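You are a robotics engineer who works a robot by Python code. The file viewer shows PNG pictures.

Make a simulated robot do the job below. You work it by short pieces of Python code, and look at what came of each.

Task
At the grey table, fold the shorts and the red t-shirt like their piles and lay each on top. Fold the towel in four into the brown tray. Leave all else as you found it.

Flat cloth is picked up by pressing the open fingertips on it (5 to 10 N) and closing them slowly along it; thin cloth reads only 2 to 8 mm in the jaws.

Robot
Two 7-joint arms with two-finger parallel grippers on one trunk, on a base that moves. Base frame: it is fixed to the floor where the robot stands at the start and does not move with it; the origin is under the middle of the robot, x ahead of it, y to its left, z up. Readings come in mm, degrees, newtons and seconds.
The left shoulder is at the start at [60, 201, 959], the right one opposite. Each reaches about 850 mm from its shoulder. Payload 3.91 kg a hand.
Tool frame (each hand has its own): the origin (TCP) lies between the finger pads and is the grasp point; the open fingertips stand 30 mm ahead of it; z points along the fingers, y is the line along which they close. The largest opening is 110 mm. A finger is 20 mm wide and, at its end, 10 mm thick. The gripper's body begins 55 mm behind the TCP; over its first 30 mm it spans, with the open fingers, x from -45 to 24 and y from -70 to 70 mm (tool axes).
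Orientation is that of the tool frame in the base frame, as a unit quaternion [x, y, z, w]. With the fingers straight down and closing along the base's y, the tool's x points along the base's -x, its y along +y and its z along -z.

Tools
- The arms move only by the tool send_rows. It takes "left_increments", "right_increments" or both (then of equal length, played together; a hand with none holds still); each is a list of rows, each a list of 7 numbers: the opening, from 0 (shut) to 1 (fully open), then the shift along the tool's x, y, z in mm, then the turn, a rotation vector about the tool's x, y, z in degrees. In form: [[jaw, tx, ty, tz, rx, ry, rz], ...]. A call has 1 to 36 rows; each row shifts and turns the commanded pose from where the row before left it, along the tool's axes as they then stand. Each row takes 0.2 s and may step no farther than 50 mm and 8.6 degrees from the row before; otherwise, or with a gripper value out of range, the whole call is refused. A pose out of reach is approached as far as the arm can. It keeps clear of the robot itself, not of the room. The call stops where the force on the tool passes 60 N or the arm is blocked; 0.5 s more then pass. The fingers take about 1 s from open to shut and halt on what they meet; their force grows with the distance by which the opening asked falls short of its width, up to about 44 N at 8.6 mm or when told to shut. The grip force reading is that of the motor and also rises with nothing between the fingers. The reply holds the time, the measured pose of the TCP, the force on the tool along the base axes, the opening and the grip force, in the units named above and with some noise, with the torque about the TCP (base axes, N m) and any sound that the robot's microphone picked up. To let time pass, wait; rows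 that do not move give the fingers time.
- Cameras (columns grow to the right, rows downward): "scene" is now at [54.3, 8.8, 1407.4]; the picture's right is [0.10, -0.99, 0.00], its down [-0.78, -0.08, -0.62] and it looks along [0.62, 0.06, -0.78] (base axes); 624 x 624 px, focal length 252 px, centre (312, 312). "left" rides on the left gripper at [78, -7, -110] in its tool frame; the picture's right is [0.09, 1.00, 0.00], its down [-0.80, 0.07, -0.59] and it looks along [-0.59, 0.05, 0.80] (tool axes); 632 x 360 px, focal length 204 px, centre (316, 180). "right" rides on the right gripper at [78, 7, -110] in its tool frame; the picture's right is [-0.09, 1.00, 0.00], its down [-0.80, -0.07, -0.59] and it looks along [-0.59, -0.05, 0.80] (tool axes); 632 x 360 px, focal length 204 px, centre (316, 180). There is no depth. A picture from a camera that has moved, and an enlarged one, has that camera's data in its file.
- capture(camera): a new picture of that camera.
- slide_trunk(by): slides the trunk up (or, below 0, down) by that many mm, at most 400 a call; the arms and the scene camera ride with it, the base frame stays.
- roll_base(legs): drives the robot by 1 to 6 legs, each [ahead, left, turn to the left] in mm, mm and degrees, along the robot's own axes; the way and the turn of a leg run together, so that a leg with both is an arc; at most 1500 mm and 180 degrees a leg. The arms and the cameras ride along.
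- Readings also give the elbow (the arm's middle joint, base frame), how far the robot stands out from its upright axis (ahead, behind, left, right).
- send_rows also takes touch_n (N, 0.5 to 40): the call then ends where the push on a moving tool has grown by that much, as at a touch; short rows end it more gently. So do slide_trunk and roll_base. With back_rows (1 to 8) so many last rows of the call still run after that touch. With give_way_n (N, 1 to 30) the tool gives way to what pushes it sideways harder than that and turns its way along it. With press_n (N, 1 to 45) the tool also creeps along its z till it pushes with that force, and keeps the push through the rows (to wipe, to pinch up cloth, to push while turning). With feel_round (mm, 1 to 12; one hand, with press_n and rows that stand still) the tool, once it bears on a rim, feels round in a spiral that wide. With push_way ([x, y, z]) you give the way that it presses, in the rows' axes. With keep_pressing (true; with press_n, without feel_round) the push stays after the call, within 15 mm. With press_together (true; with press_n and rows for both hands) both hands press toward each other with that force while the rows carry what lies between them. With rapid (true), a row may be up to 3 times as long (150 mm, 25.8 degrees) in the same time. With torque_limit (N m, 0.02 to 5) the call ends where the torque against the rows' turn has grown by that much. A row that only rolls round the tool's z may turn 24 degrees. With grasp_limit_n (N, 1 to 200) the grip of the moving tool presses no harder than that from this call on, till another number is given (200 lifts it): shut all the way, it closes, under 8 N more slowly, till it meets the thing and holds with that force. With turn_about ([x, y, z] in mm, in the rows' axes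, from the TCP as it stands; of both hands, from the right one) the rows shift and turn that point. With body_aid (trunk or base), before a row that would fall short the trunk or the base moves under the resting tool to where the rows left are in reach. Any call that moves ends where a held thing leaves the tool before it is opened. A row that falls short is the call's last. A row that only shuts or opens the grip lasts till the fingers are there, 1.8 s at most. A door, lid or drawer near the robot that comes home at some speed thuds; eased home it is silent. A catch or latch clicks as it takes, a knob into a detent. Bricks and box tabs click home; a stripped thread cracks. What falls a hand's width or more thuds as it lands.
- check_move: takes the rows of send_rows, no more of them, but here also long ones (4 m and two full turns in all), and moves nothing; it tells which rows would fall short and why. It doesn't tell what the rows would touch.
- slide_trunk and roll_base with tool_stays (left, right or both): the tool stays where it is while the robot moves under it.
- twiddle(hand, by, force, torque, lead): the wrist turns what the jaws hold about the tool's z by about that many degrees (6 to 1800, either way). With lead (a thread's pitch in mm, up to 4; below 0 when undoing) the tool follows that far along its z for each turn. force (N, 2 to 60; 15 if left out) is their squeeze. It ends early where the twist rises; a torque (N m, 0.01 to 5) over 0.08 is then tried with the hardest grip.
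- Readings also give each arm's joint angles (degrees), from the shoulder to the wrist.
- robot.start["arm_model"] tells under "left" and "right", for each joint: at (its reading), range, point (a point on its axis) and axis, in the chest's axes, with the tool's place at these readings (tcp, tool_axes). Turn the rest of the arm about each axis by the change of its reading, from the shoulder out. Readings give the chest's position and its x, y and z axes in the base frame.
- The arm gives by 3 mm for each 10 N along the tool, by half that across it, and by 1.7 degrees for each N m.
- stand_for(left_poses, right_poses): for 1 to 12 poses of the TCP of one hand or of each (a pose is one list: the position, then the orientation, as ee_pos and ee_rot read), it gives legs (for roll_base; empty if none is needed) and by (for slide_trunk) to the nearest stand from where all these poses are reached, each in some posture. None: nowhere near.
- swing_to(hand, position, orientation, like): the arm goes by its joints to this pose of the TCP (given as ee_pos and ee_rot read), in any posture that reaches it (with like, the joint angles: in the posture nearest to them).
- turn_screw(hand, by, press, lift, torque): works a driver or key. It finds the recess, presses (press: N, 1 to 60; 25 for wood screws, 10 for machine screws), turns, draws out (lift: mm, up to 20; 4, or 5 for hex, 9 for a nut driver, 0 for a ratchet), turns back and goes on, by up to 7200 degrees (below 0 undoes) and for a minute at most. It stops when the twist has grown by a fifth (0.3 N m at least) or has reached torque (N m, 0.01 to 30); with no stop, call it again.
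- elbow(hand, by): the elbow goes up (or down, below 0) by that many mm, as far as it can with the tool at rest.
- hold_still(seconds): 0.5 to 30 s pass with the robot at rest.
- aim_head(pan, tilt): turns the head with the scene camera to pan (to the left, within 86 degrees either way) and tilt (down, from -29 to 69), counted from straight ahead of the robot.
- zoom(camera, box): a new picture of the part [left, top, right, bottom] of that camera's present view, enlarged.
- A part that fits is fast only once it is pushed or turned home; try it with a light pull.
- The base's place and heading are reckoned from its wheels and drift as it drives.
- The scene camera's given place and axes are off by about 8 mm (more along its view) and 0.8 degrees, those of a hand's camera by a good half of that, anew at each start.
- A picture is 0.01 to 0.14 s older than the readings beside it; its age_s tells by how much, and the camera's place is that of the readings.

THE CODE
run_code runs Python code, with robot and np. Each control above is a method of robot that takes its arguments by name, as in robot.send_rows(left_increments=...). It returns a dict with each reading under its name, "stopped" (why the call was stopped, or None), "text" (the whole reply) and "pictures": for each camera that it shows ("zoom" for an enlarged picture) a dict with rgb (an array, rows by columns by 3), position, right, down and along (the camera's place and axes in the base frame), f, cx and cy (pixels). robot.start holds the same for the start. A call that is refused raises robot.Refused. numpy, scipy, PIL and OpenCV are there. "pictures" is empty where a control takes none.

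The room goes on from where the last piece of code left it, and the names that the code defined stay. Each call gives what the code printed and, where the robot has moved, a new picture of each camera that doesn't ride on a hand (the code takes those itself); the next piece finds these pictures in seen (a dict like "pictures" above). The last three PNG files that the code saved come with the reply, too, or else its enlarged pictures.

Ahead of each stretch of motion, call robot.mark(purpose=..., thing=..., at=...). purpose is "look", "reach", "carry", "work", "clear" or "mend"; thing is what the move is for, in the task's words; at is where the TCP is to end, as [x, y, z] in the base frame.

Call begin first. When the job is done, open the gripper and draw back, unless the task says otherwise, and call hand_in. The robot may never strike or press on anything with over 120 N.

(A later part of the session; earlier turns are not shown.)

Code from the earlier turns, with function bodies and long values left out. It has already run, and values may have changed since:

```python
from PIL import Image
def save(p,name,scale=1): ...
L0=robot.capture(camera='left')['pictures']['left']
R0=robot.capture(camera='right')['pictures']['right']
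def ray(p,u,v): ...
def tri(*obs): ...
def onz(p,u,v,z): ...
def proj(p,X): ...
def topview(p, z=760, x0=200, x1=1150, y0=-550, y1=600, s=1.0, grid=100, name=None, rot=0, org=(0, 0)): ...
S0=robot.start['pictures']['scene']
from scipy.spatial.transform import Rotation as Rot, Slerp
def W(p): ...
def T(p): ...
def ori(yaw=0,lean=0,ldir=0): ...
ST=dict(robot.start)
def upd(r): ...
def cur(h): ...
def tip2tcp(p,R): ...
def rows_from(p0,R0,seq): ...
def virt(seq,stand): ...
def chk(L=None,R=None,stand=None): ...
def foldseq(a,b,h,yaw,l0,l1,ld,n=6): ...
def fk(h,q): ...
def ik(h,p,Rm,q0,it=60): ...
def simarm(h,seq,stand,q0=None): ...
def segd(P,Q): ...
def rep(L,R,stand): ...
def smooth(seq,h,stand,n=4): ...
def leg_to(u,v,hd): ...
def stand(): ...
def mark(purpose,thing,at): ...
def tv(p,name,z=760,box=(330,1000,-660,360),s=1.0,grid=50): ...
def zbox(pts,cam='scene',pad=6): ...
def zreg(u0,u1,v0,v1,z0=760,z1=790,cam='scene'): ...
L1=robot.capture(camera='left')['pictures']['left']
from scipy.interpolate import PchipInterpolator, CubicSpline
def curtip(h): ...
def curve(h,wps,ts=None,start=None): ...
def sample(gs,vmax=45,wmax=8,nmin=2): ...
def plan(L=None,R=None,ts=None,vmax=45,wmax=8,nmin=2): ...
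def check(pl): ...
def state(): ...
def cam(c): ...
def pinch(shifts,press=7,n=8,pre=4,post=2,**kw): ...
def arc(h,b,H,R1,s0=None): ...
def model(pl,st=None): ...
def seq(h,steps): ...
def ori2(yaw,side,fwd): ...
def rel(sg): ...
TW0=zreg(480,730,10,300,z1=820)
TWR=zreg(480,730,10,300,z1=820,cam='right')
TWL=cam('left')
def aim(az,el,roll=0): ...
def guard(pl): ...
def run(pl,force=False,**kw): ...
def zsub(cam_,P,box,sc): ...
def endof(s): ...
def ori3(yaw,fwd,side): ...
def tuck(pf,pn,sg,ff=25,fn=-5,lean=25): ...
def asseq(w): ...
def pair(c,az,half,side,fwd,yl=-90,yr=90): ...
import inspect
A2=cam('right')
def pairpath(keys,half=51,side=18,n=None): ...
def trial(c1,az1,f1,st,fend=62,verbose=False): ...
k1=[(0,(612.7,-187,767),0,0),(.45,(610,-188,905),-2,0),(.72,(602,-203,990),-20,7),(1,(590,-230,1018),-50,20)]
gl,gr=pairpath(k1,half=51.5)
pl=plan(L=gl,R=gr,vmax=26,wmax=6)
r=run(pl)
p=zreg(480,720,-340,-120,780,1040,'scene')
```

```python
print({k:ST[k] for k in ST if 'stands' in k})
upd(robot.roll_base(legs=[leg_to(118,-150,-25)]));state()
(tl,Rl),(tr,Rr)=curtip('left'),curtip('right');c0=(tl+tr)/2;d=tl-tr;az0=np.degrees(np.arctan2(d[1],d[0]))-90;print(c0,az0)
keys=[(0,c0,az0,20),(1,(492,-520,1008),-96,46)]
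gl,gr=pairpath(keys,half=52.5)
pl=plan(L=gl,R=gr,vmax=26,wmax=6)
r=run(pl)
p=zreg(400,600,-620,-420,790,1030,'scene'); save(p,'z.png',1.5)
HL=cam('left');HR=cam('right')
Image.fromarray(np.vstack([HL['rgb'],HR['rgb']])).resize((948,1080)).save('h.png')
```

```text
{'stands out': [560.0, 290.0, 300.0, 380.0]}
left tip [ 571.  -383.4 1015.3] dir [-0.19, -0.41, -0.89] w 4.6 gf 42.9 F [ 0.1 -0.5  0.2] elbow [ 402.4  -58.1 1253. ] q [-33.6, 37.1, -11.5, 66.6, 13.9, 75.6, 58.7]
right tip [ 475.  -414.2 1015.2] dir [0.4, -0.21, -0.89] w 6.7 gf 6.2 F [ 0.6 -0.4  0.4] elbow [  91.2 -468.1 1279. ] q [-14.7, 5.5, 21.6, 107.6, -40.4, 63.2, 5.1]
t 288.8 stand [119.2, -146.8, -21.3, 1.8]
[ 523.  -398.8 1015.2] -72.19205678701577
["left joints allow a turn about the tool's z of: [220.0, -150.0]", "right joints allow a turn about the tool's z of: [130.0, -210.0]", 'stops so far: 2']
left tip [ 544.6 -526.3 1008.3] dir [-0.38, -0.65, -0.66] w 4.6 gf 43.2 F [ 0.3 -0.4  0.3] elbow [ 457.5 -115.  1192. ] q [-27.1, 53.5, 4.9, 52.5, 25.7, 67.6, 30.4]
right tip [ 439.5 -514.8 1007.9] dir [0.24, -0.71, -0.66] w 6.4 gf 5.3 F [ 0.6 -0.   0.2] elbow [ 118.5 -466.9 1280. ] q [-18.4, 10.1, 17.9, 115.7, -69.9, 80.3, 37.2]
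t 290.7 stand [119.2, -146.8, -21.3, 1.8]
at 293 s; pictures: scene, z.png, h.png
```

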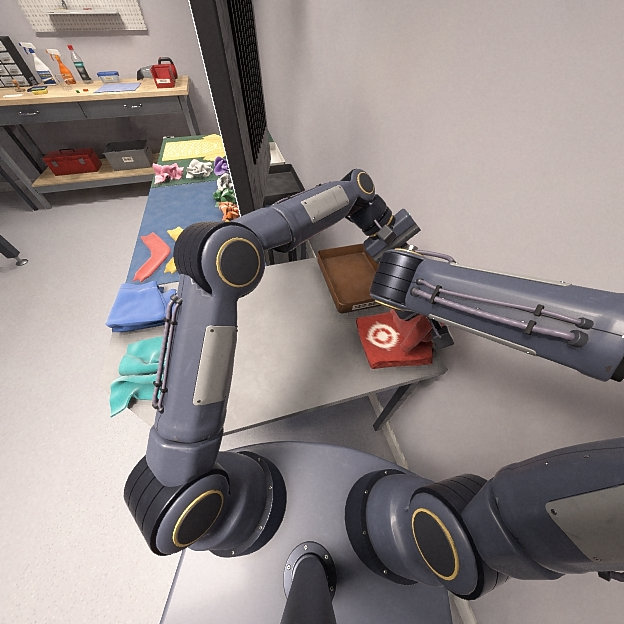

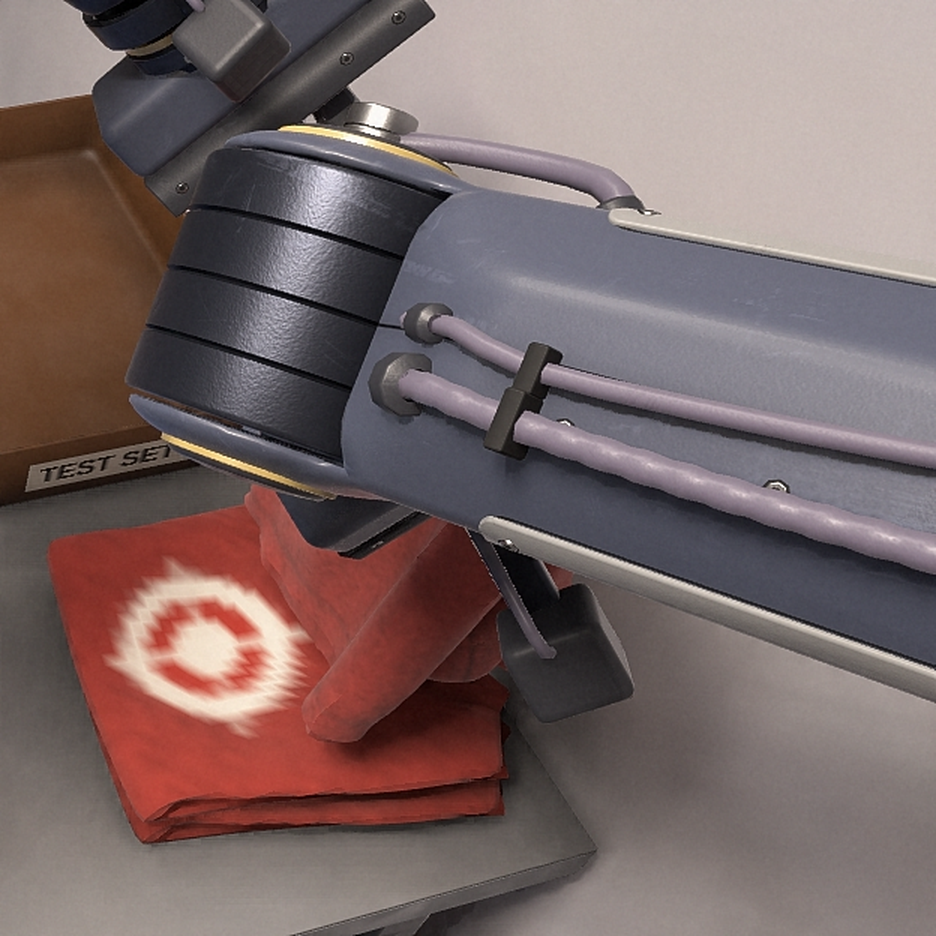

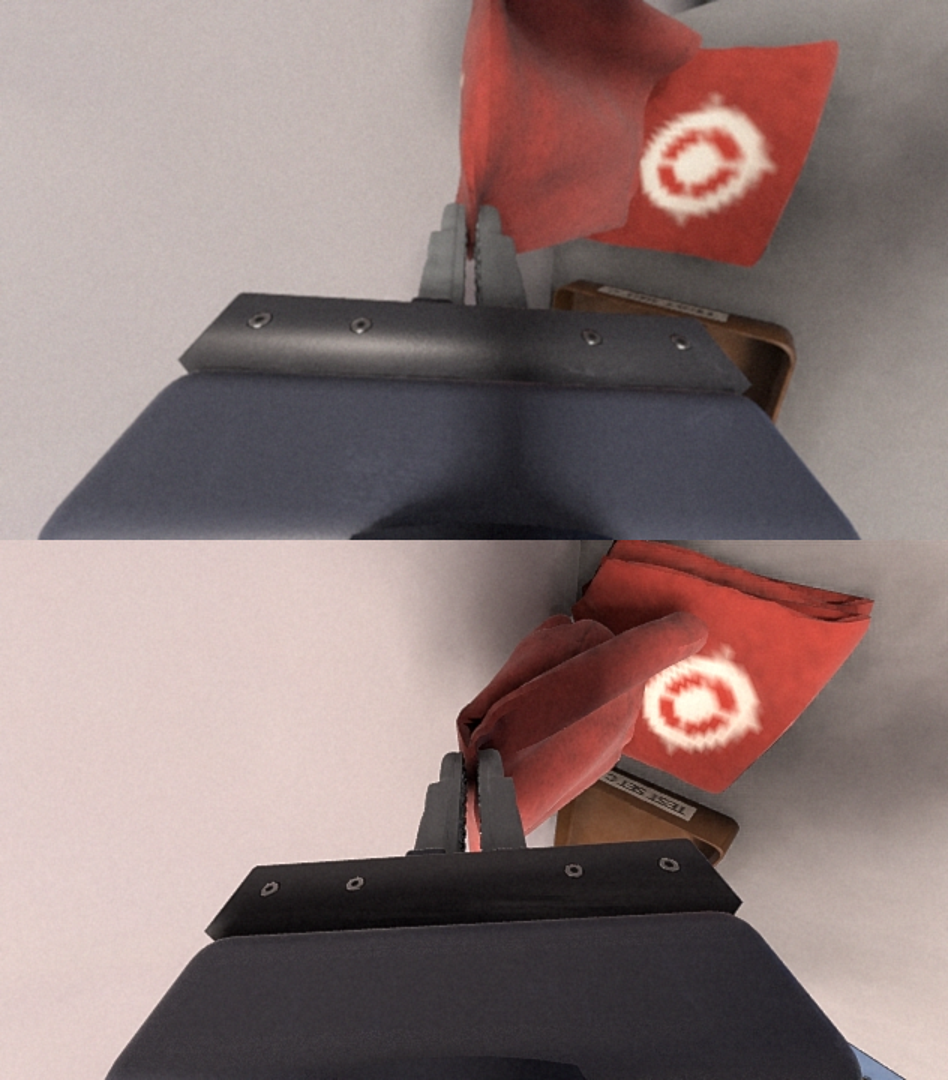

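```python
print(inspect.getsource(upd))
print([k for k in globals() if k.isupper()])
print(r['text'])
print([a for a in dir(robot) if not a.startswith('_')])
for nm,o in dict(hemR=((HR,700/1.5,(628-540)/1.5),(p,325/1.5,728/1.5),(HL,698/1.5,40/1.5)),hemL=((HR,632/1.5,(738-540)/1.5),(HL,628/1.5,222/1.5))).items():
    x,e=tri(*o);print(nm,T(x).round(0),e)
```

```text
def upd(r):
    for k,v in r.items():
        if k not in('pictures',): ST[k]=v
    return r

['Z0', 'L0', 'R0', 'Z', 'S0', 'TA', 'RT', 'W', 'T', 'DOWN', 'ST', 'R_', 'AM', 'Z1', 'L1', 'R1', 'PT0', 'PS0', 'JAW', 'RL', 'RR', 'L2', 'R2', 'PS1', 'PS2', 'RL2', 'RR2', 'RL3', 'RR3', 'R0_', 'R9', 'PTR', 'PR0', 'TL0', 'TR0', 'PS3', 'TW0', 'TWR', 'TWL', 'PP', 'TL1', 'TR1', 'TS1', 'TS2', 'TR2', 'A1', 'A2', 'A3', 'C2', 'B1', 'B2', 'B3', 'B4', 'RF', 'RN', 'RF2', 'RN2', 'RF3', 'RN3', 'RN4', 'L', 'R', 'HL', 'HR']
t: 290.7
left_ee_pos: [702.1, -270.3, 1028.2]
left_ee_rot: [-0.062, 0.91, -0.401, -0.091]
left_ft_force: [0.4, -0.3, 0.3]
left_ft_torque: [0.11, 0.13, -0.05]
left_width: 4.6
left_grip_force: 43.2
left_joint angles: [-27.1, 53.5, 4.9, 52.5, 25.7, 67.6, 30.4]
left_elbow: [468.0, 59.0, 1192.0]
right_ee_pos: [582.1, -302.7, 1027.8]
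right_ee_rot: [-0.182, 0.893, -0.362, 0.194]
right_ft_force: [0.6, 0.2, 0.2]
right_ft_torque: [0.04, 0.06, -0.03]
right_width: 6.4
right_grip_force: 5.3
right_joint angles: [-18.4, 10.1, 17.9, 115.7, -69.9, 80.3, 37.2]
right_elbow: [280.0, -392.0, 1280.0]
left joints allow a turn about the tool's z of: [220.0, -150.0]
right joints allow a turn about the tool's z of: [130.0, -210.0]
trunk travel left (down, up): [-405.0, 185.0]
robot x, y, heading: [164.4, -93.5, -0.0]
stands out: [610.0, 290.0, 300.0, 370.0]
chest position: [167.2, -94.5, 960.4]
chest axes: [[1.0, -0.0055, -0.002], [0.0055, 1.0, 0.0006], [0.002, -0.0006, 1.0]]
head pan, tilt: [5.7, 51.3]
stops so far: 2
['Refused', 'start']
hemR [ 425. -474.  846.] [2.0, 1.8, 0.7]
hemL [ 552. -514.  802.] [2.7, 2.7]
at 293 s; pictures: none, as the robot has not moved
```

```python
s_=cam('scene');save(s_,'s.png',1.6)
z=robot.zoom(camera='scene',box=[330,340,530,540])['pictures']['zoom'];save(z,'z.png',1.3)
Image.fromarray(np.vstack([HL['rgb'],HR['rgb']])).save('h.png')
z2=robot.zoom(camera='scene',box=[100,380,300,580])['pictures']['zoom'];save(z2,'z2.png',1.3)
print(robot.start['text'][:1500])
```

```text
t: 0.0
left_ee_pos: [483.1, 306.8, 936.1]
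left_ee_rot: [0.001, 1.0, 0.0, 0.0]
left_ft_force: [0.0, 0.0, 0.0]
left_ft_torque: [0.0, 0.0, 0.0]
left_width: 109.9
left_grip_force: 0.1
left_joint angles: [-0.4, 22.5, -7.1, 87.2, -18.5, 69.2, 0.2]
left_elbow: [189.0, 308.0, 1253.0]
right_ee_pos: [369.6, -75.1, 1011.5]
right_ee_rot: [0.0, 1.0, 0.0, 0.0]
right_ft_force: [0.0, 0.0, 0.0]
right_ft_torque: [0.0, 0.0, 0.0]
right_width: 109.9
right_grip_force: 0.0
right_joint angles: [-30.3, 14.7, 4.4, 99.4, -17.9, 78.2, 40.2]
right_elbow: [134.0, -273.0, 1281.0]
trunk travel left (down, up): [-403.0, 187.0]
robot x, y, heading: [1.7, 1.1, -0.1]
stands out: [530.0, 290.0, 380.0, 340.0]
chest position: [1.7, 0.4, 958.6]
chest axes: [[1.0, 0.0, -0.0017], [0.0, 1.0, -0.0004], [0.0017, 0.0004, 1.0]]
head pan, tilt: [5.7, 51.3]
at 293 s; pictures: z.png, h.png, z2.png
```

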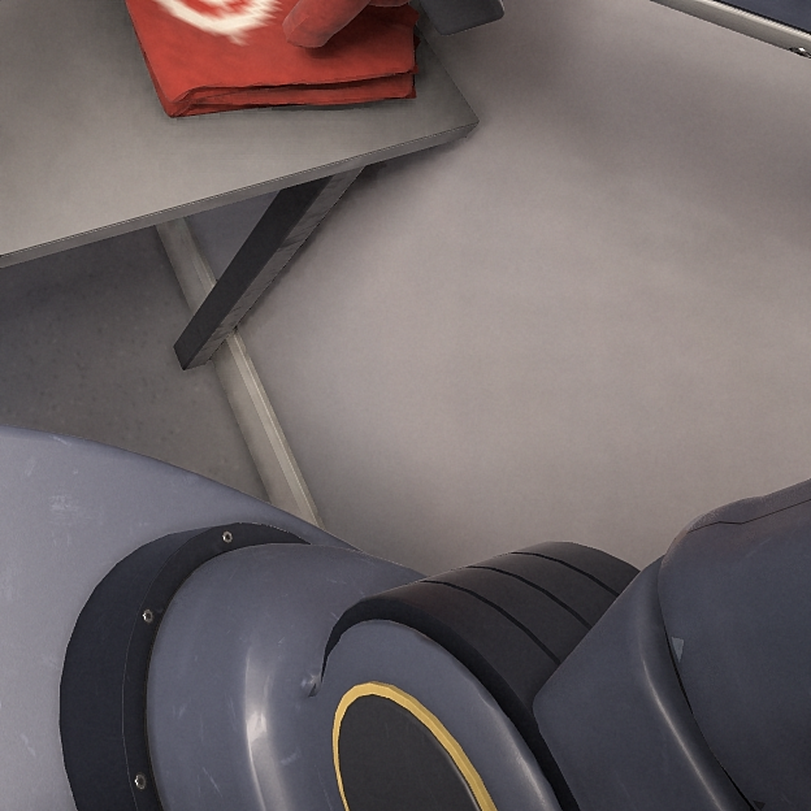

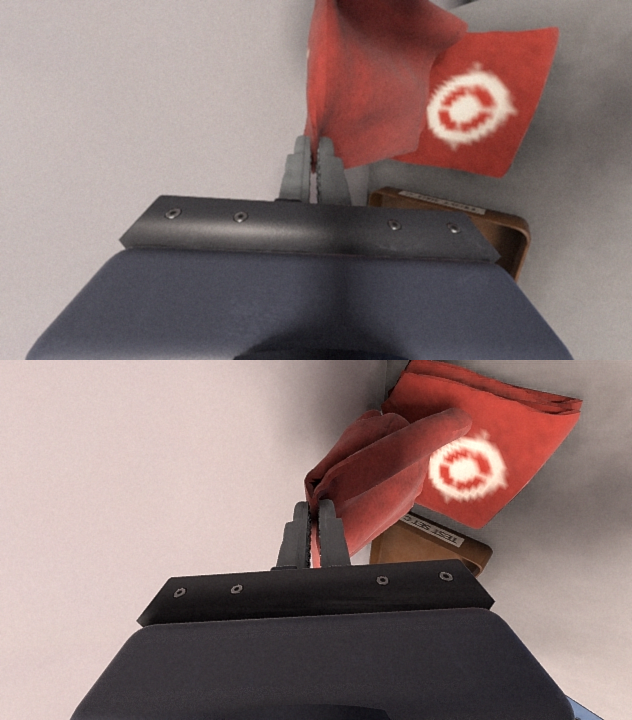

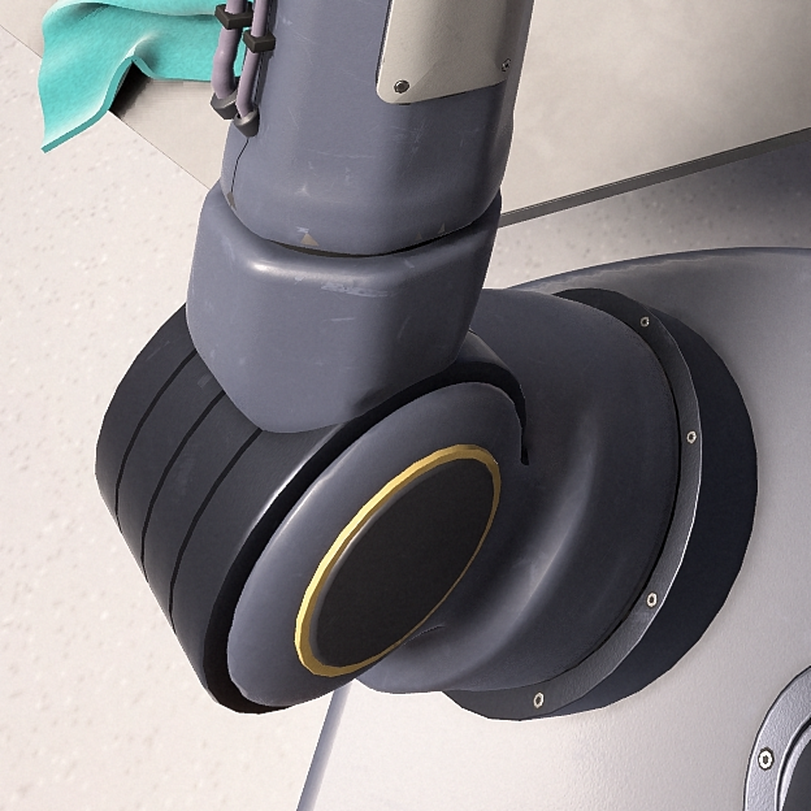

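```python
def keepstop(r):
    LOG.append((r.get('t'),r.get('stopped'),r.get('text')))
    if r.get('stopped'): print('STOPPED:',r['stopped'])
LOG=[]
def upd(r):
    for k,v in r.items():
        if k not in('pictures',): ST[k]=v
    LOG.append(r.get('text'))
    if r.get('stopped') and 'as much as was asked' not in r['stopped']: print('STOP:',r['stopped'])
    return r
Image.fromarray(np.vstack([np.hstack([L0['rgb'],R0['rgb']]),np.hstack([A2['rgb'],TWR['rgb'] if TWR['rgb'].shape==A2['rgb'].shape else A2['rgb']]),np.hstack([TWL['rgb'] if TWL['rgb'].shape==A2['rgb'].shape else A2['rgb'],L1['rgb'] if L1['rgb'].shape==A2['rgb'].shape else A2['rgb']])])).save('h.png')
save(S0,'s0.png',1.5)
```

```text
at 293 s; pictures: h.png, s0.png
```

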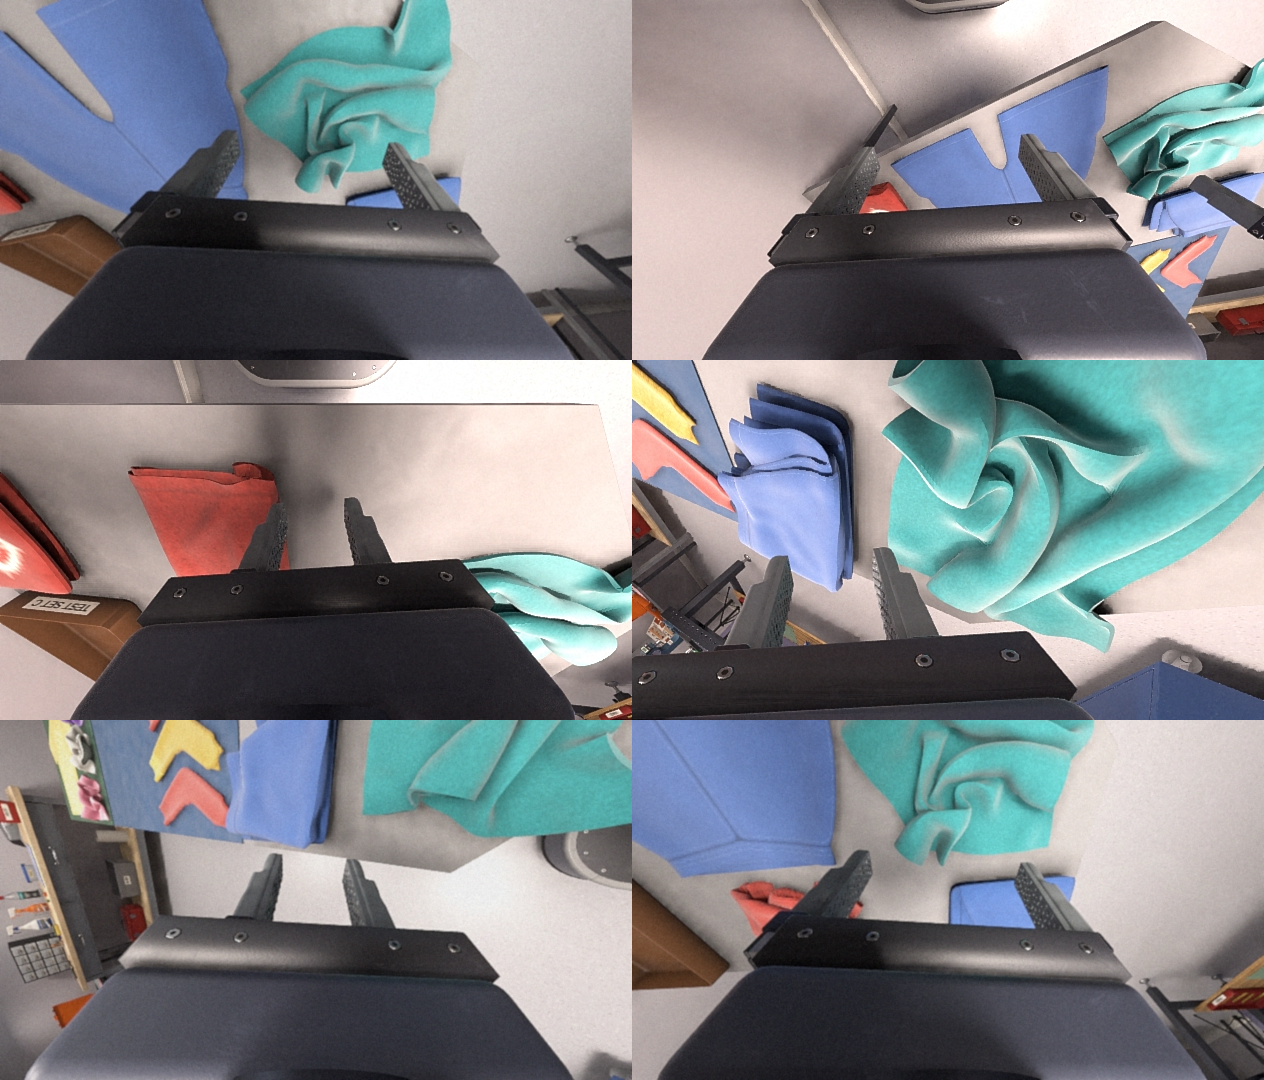

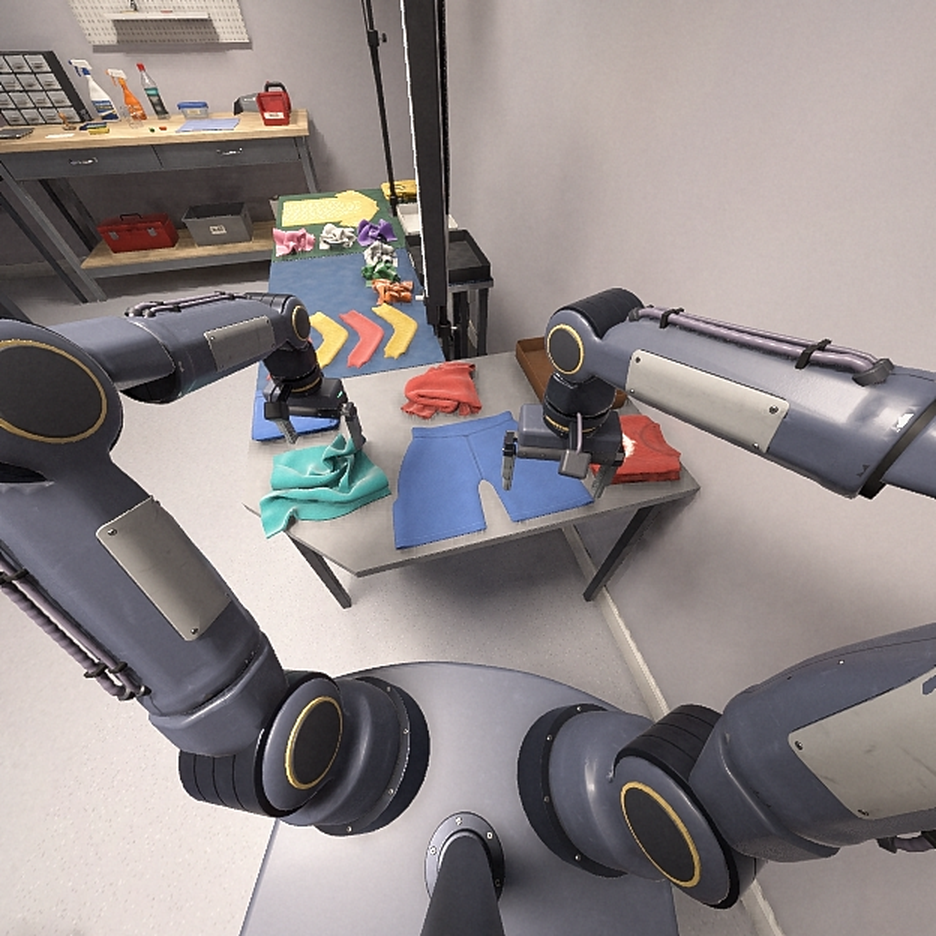

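```python
a=tv(HR,'t1.png',797,box=(380,680,-660,-360),s=2.5,grid=20)
b=tv(HL,'t2.png',797,box=(380,680,-660,-360),s=2.5,grid=20)
Image.fromarray(np.hstack([np.array(Image.open('t1.png').convert('RGB')),np.array(Image.open('t2.png').convert('RGB'))])).save('h.png')
import os;os.remove('t1.png');os.remove('t2.png')
print('table corner',T(onz(z,479/1.3,122/1.3,760)).round(0),'skirting',T(onz(z,245/1.3,330/1.3,80)).round(0),T(onz(z,323/1.3,520/1.3,80)).round(0))
print('tray',T(onz(HR,738/1.5,(822-540)/1.5,810)).round(0),T(onz(HL,795/1.5,345/1.5,810)).round(0),T(onz(HL,563/1.5,282/1.5,810)).round(0))
(tl,Rl),(tr,Rr)=curtip('left'),curtip('right');c0=(tl+tr)/2
keys=[(0,c0,-96,46),(.22,(489,-588,1004),-88,46),(.32,(489,-603,982),-86,46),(.44,(491,-572,961),-88,46),(.64,(496,-503,922),-92,50),(.83,(500,-452,868),-95,56),(1,(503,-420,820),-96,62)]
gl,gr=pairpath(keys,half=52.5)
pl=plan(L=gl,R=gr,vmax=18,wmax=6)
print(len(pl['left']),check(pl));o=model(pl);guard(pl)
```

```text
table corner [ 370. -610.  760.] skirting [ 414. -636.   80.] [ 208. -627.   80.]
tray [ 594. -396.  810.] [ 632. -387.  810.] [ 624. -575.  810.]
22 every row is in reach
left ikerr 0 min elbow v -166 min wrist v -432 q end [  5.1  59.6  21.8  85.6  37.8  43.3 -17.6]
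right ikerr 0 min elbow v -474 min wrist v -449 q end [-32.9  56.3  12.6 118.3 -82.1  91.4  83.1]
at 293 s; pictures: scene, h.png
```

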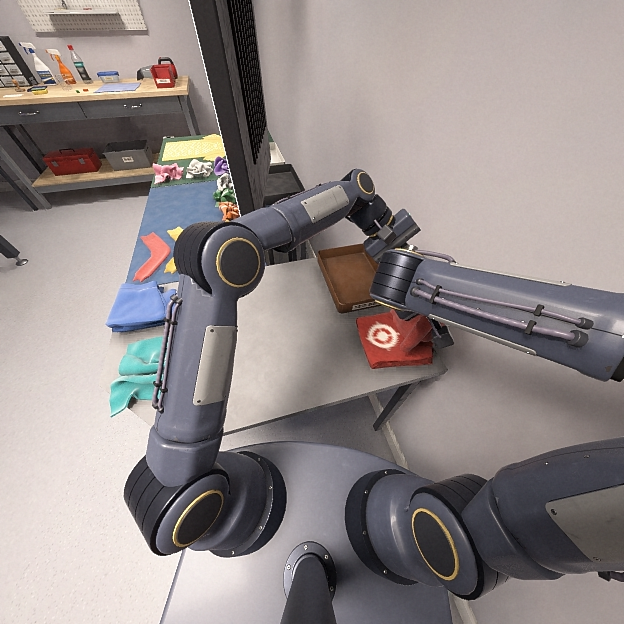

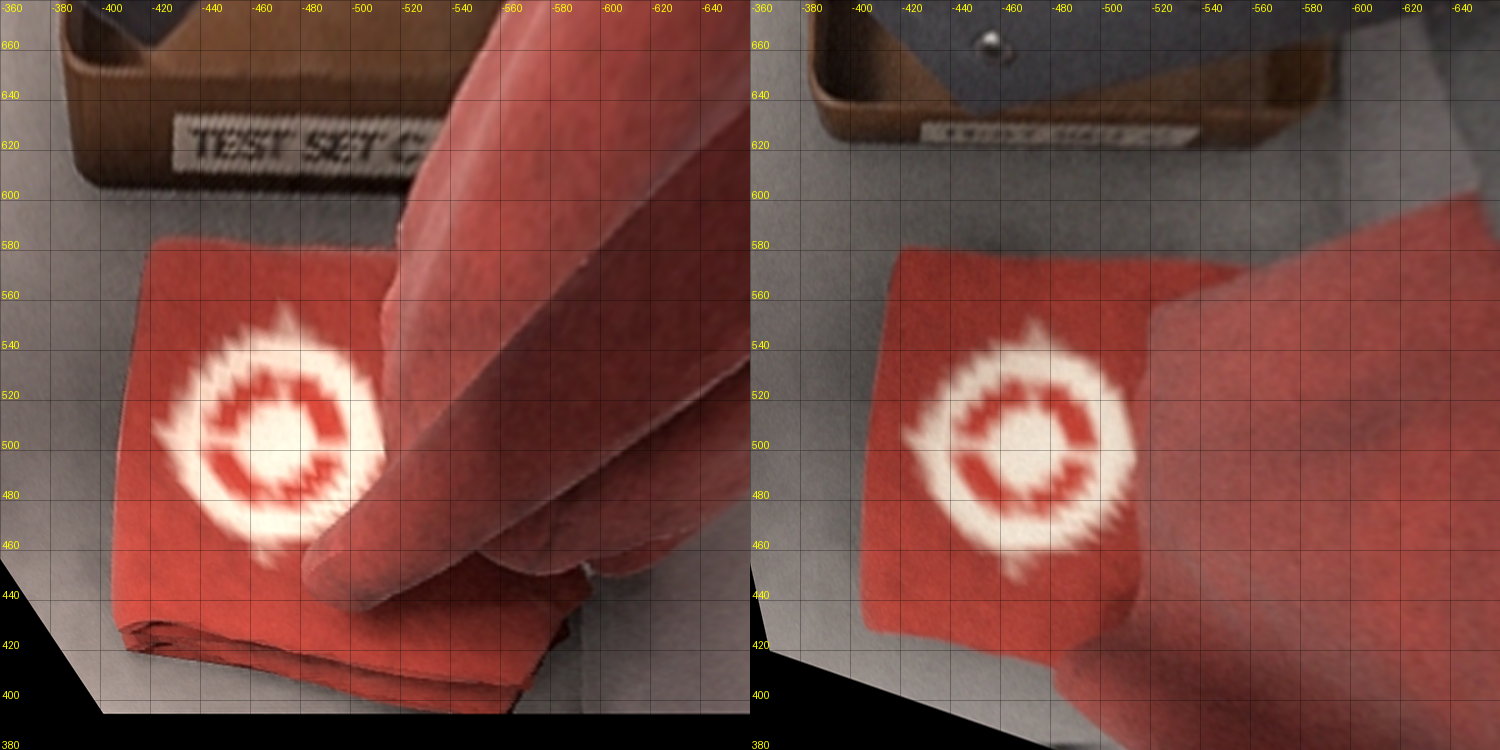

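```python
keys=[(0,c0,-96,46),(.22,(489,-593,1008),-88,46),(.32,(489,-609,984),-86,46),(.44,(491,-579,961),-88,46),(.64,(496,-511,922),-92,50),(.83,(500,-461,868),-95,56),(1,(502,-430,821),-96,62)]
gl,gr=pairpath(keys,half=52.5)
pl=plan(L=gl,R=gr,vmax=18,wmax=6);guard(pl)
zs=[(l[0]+l[1].apply([0,0,30])+r_[0]+r_[1].apply([0,0,30]))/2 for l,r_ in zip(pl['left'],pl['right'])]
k=next(i for i,x in enumerate(zs) if x[2]<935);print(k,zs[k])
run({h:s[:k+1] for h,s in pl.items()})
p=zreg(400,600,-620,-420,790,950,'scene'); save(p,'z.png',1.5)
HL=cam('left');HR=cam('right')
Image.fromarray(np.vstack([HL['rgb'],HR['rgb']])).resize((948,1080)).save('h.png')
```

```text
12 [ 495.3 -520.6  928.8]
["left joints allow a turn about the tool's z of: [230.0, -160.0]", "right joints allow a turn about the tool's z of: [120.0, -220.0]", 'stops so far: 2']
left tip [ 547.3 -521.2  928.7] dir [-0.33, -0.71, -0.62] w 4.6 gf 42.7 F [ 0.3 -0.6  0.4] elbow [ 478.3  -97.4 1182. ] q [-20.8, 53.7, 9.3, 68.5, 29.2, 49.8, 20.3]
right tip [ 442.5 -518.6  929.7] dir [0.29, -0.73, -0.62] w 6.4 gf 4.9 F [ 1.1 -0.4  0.4] elbow [ 164.  -468.6 1273. ] q [-17.5, 18.0, 14.2, 126.5, -82.9, 72.7, 52.1]
t 296.1 stand [119.2, -146.8, -21.3, 1.8]
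at 297 s; pictures: scene, z.png, h.png
```

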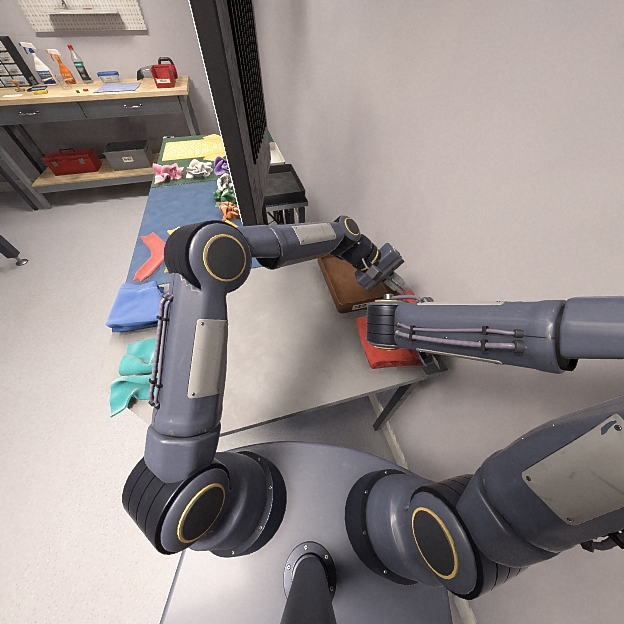

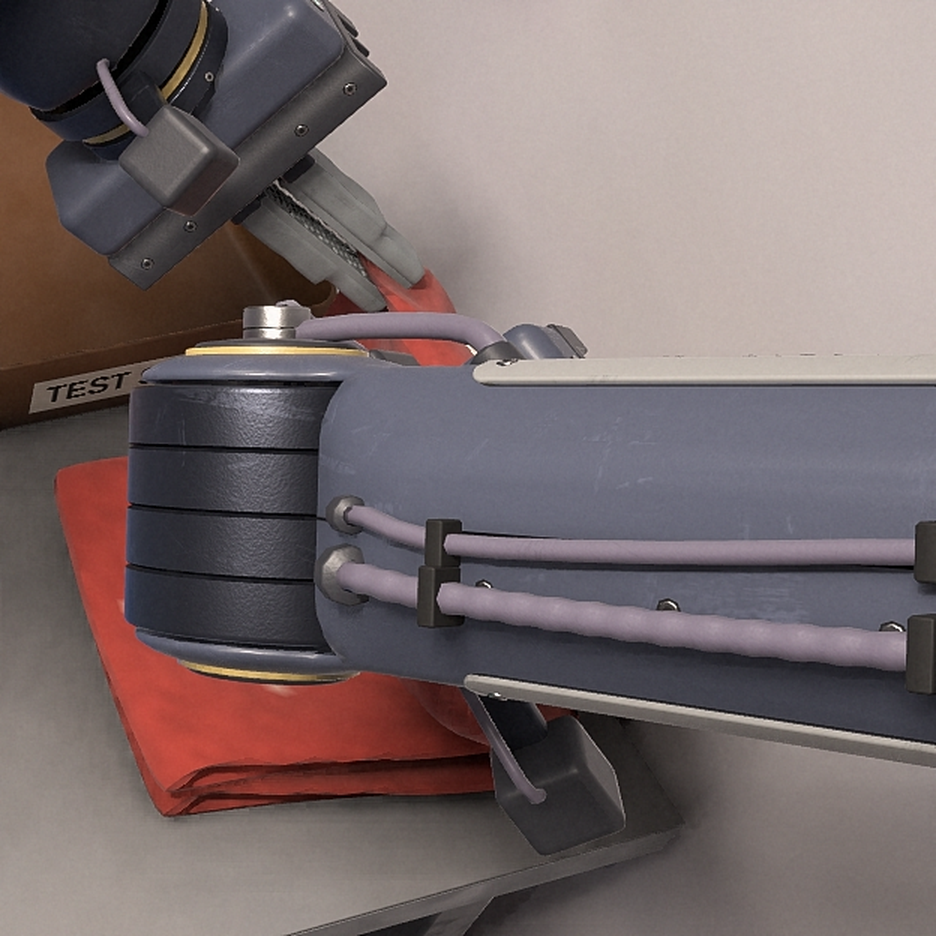

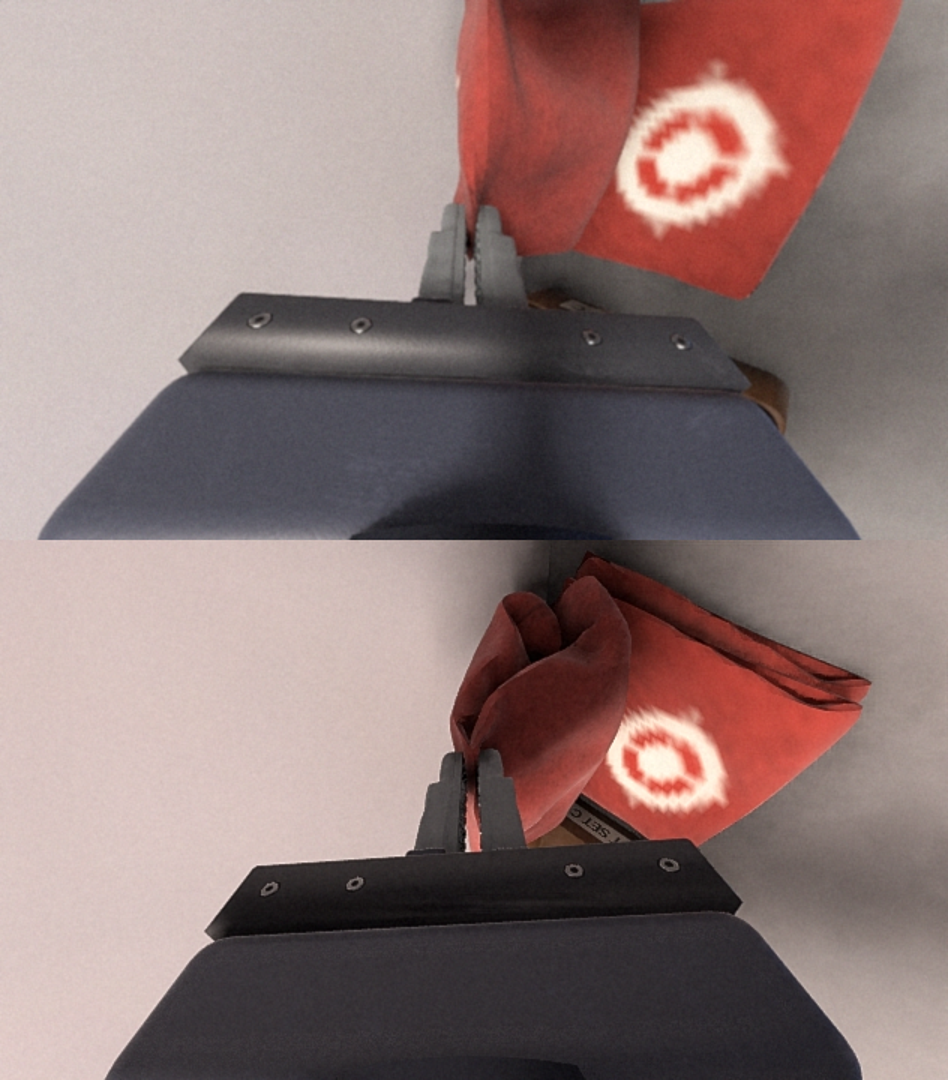

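```python
run({h:s[k+1:] for h,s in pl.items()})
p=zreg(400,600,-640,-380,790,850,'scene'); save(p,'z.png',1.5)
HL=cam('left');HR=cam('right')
Image.fromarray(np.vstack([HL['rgb'],HR['rgb']])).resize((948,1080)).save('h.png')
```

```text
["left joints allow a turn about the tool's z of: [220.0, -200.0]", "right joints allow a turn about the tool's z of: [90.0, -250.0]", 'stops so far: 2']
left tip [ 554.  -435.7  821. ] dir [-0.4, -0.8, -0.45] w 4.6 gf 42.3 F [ 0.5 -0.7  1.2] elbow [ 549.5  -16.7 1114. ] q [4.2, 59.6, 21.9, 85.6, 38.2, 42.5, -17.2]
right tip [ 450.1 -423.7  820.4] dir [0.22, -0.87, -0.45] w 6.4 gf 4.5 F [ 0.9 -0.9  0.4] elbow [ 346.6 -374.5 1193. ] q [-32.4, 55.3, 12.2, 119.6, -82.7, 90.7, 83.1]
t 298.8 stand [119.2, -146.8, -21.3, 2.3]
at 299 s; pictures: scene, z.png, h.png
```

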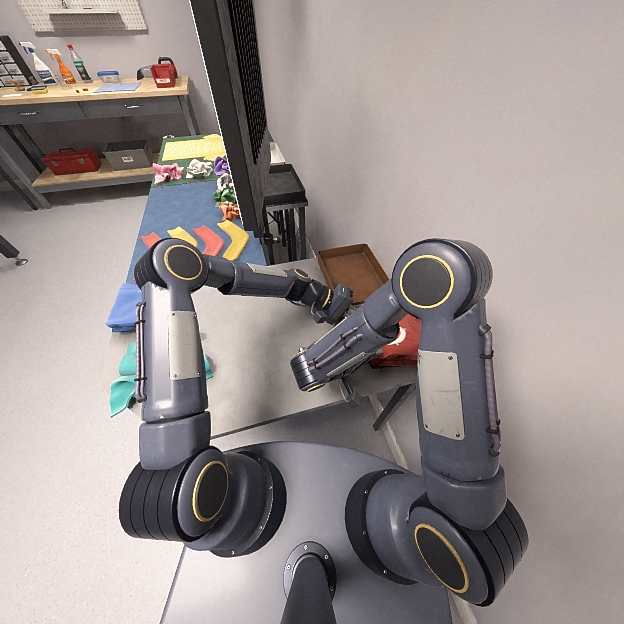

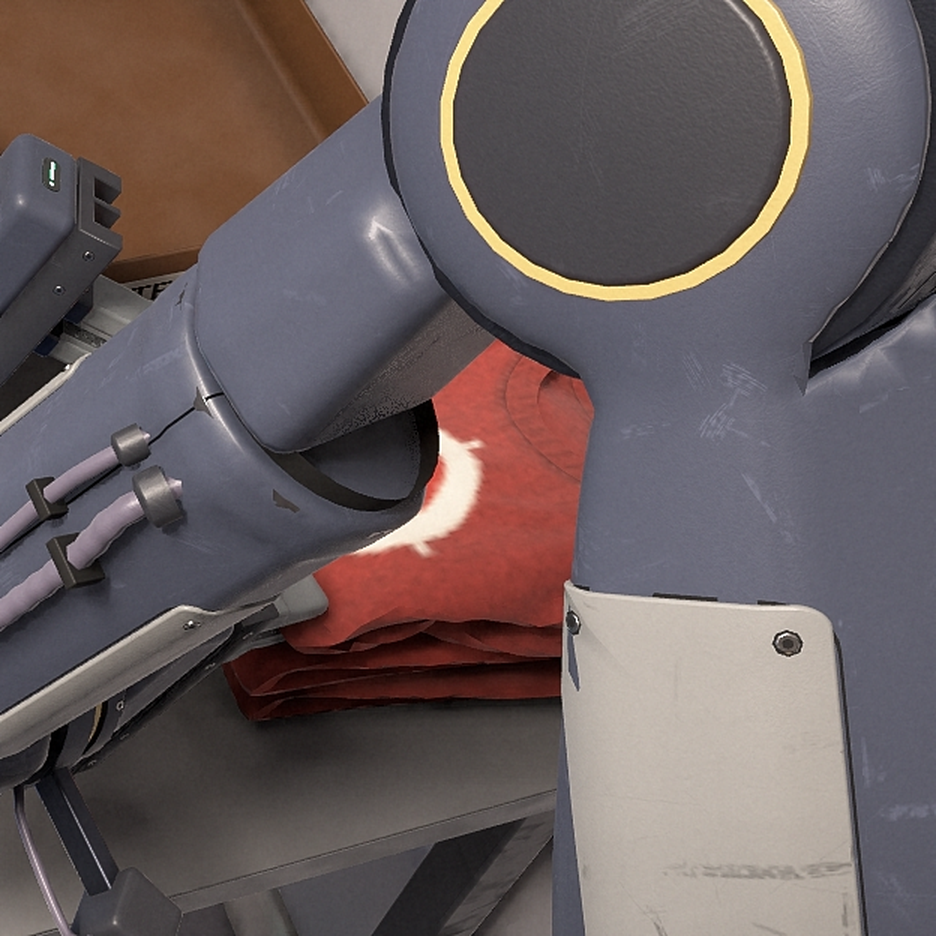

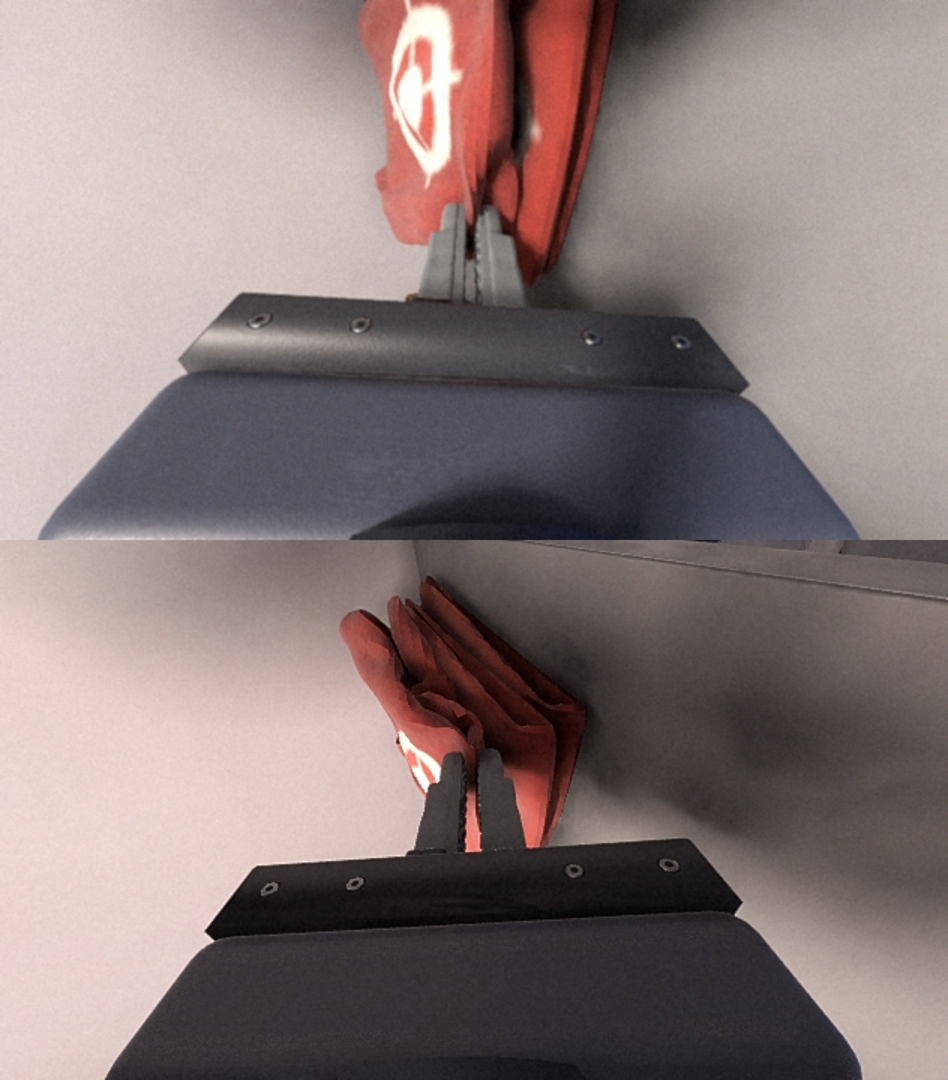

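```python
(tl,Rl),(tr,Rr)=curtip('left'),curtip('right')
d=np.array([0.1,1,0])
pre=[(d*4+[0,0,-1],None,0),(d*4+[0,0,-2],None,0),((0,0,3),None,12),((0,0,2),None,20),((0,0,0),None,20),(d*12,None,22),(d*20+[0,0,2],None,24)]
sL=seq('left',pre);sR=seq('right',pre)
def rf(x,y,z,st=None):
    st=st or stand();return Rot.from_euler('z',st[2],degrees=True).apply([x,y,0])+[st[0],st[1],z]
hd=stand()[2]
eL=endof(sL);eR=endof(sR)
Lw=[(eL[0]+[4,70,35],aim(-92,30,0),30),((560,-130,925),aim(-75,34,0),45),(rf(305,335,935),aim(hd-35,35,0),50)]
Rw=[(eR[0]+[0,40,25],Rr,30),((480,-290,915),ori(25,30,-90),45),(rf(395,10,935),ori(hd+80,0,0),50)]
b=sample([curve('left',Lw,[.16,.6,1],start=eL),curve('right',Rw,[.16,.6,1],start=eR)],42,8,2)
pl={'left':sL+b[0],'right':sR+b[1]}
print(len(pl['left']),check(pl));o=model(pl);guard(pl)
print([round(segd(x[2],y[2])) for x,y in zip(o['left'],o['right'])])
```

```text
22 right hand would fall short: row 12 (row 12: the arm would meet the other arm; short by 11.0 mm and 4.0 degrees; another posture of the arm reaches the last pose; with body_aid the robot looks for a place from which the rows are in reach)
left ikerr 0 min elbow v -15 min wrist v -243 q end [ 71.8 -10.9   5.8 128.8  51.1  68.6 -41.9]
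right ikerr 0 min elbow v -503 min wrist v -281 q end [ -4.5  40.   51.4  92.7 -42.4  82.5 -12.9]
[167, 167, 167, 167, 167, 167, 167, 160, 149, 138, 132, 129, 129, 140, 162, 197, 235, 274, 313, 351, 389, 394]
at 299 s; pictures: scene
```

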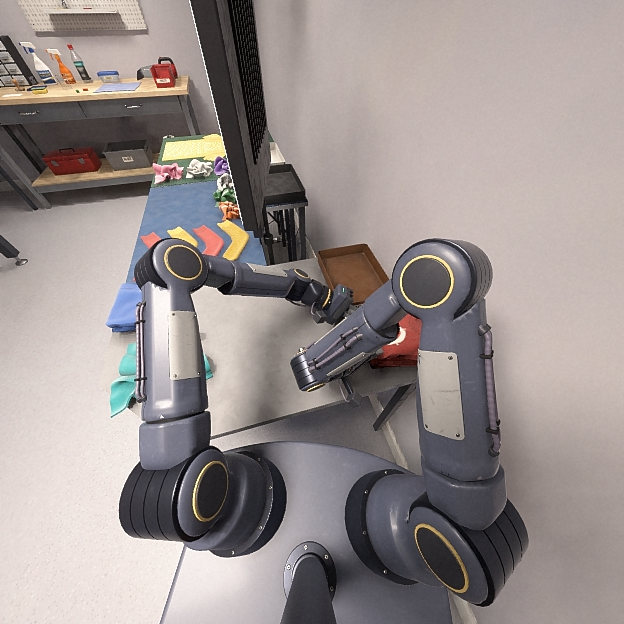

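```python
save(TW0,'a.png',1.5 if TW0['rgb'].shape[1]<700 else 1);print(TW0['rgb'].shape,T(TW0['position']))
tv(TW0,'b.png',770,box=(440,780,-20,340),s=2.6,grid=20)
tv(L0,'c.png',770,box=(440,780,-20,340),s=2.6,grid=20)
```

```text
(624, 624, 3) [ 187.2  129.4 1407.4]
at 299 s; pictures: a.png, b.png, c.png
```

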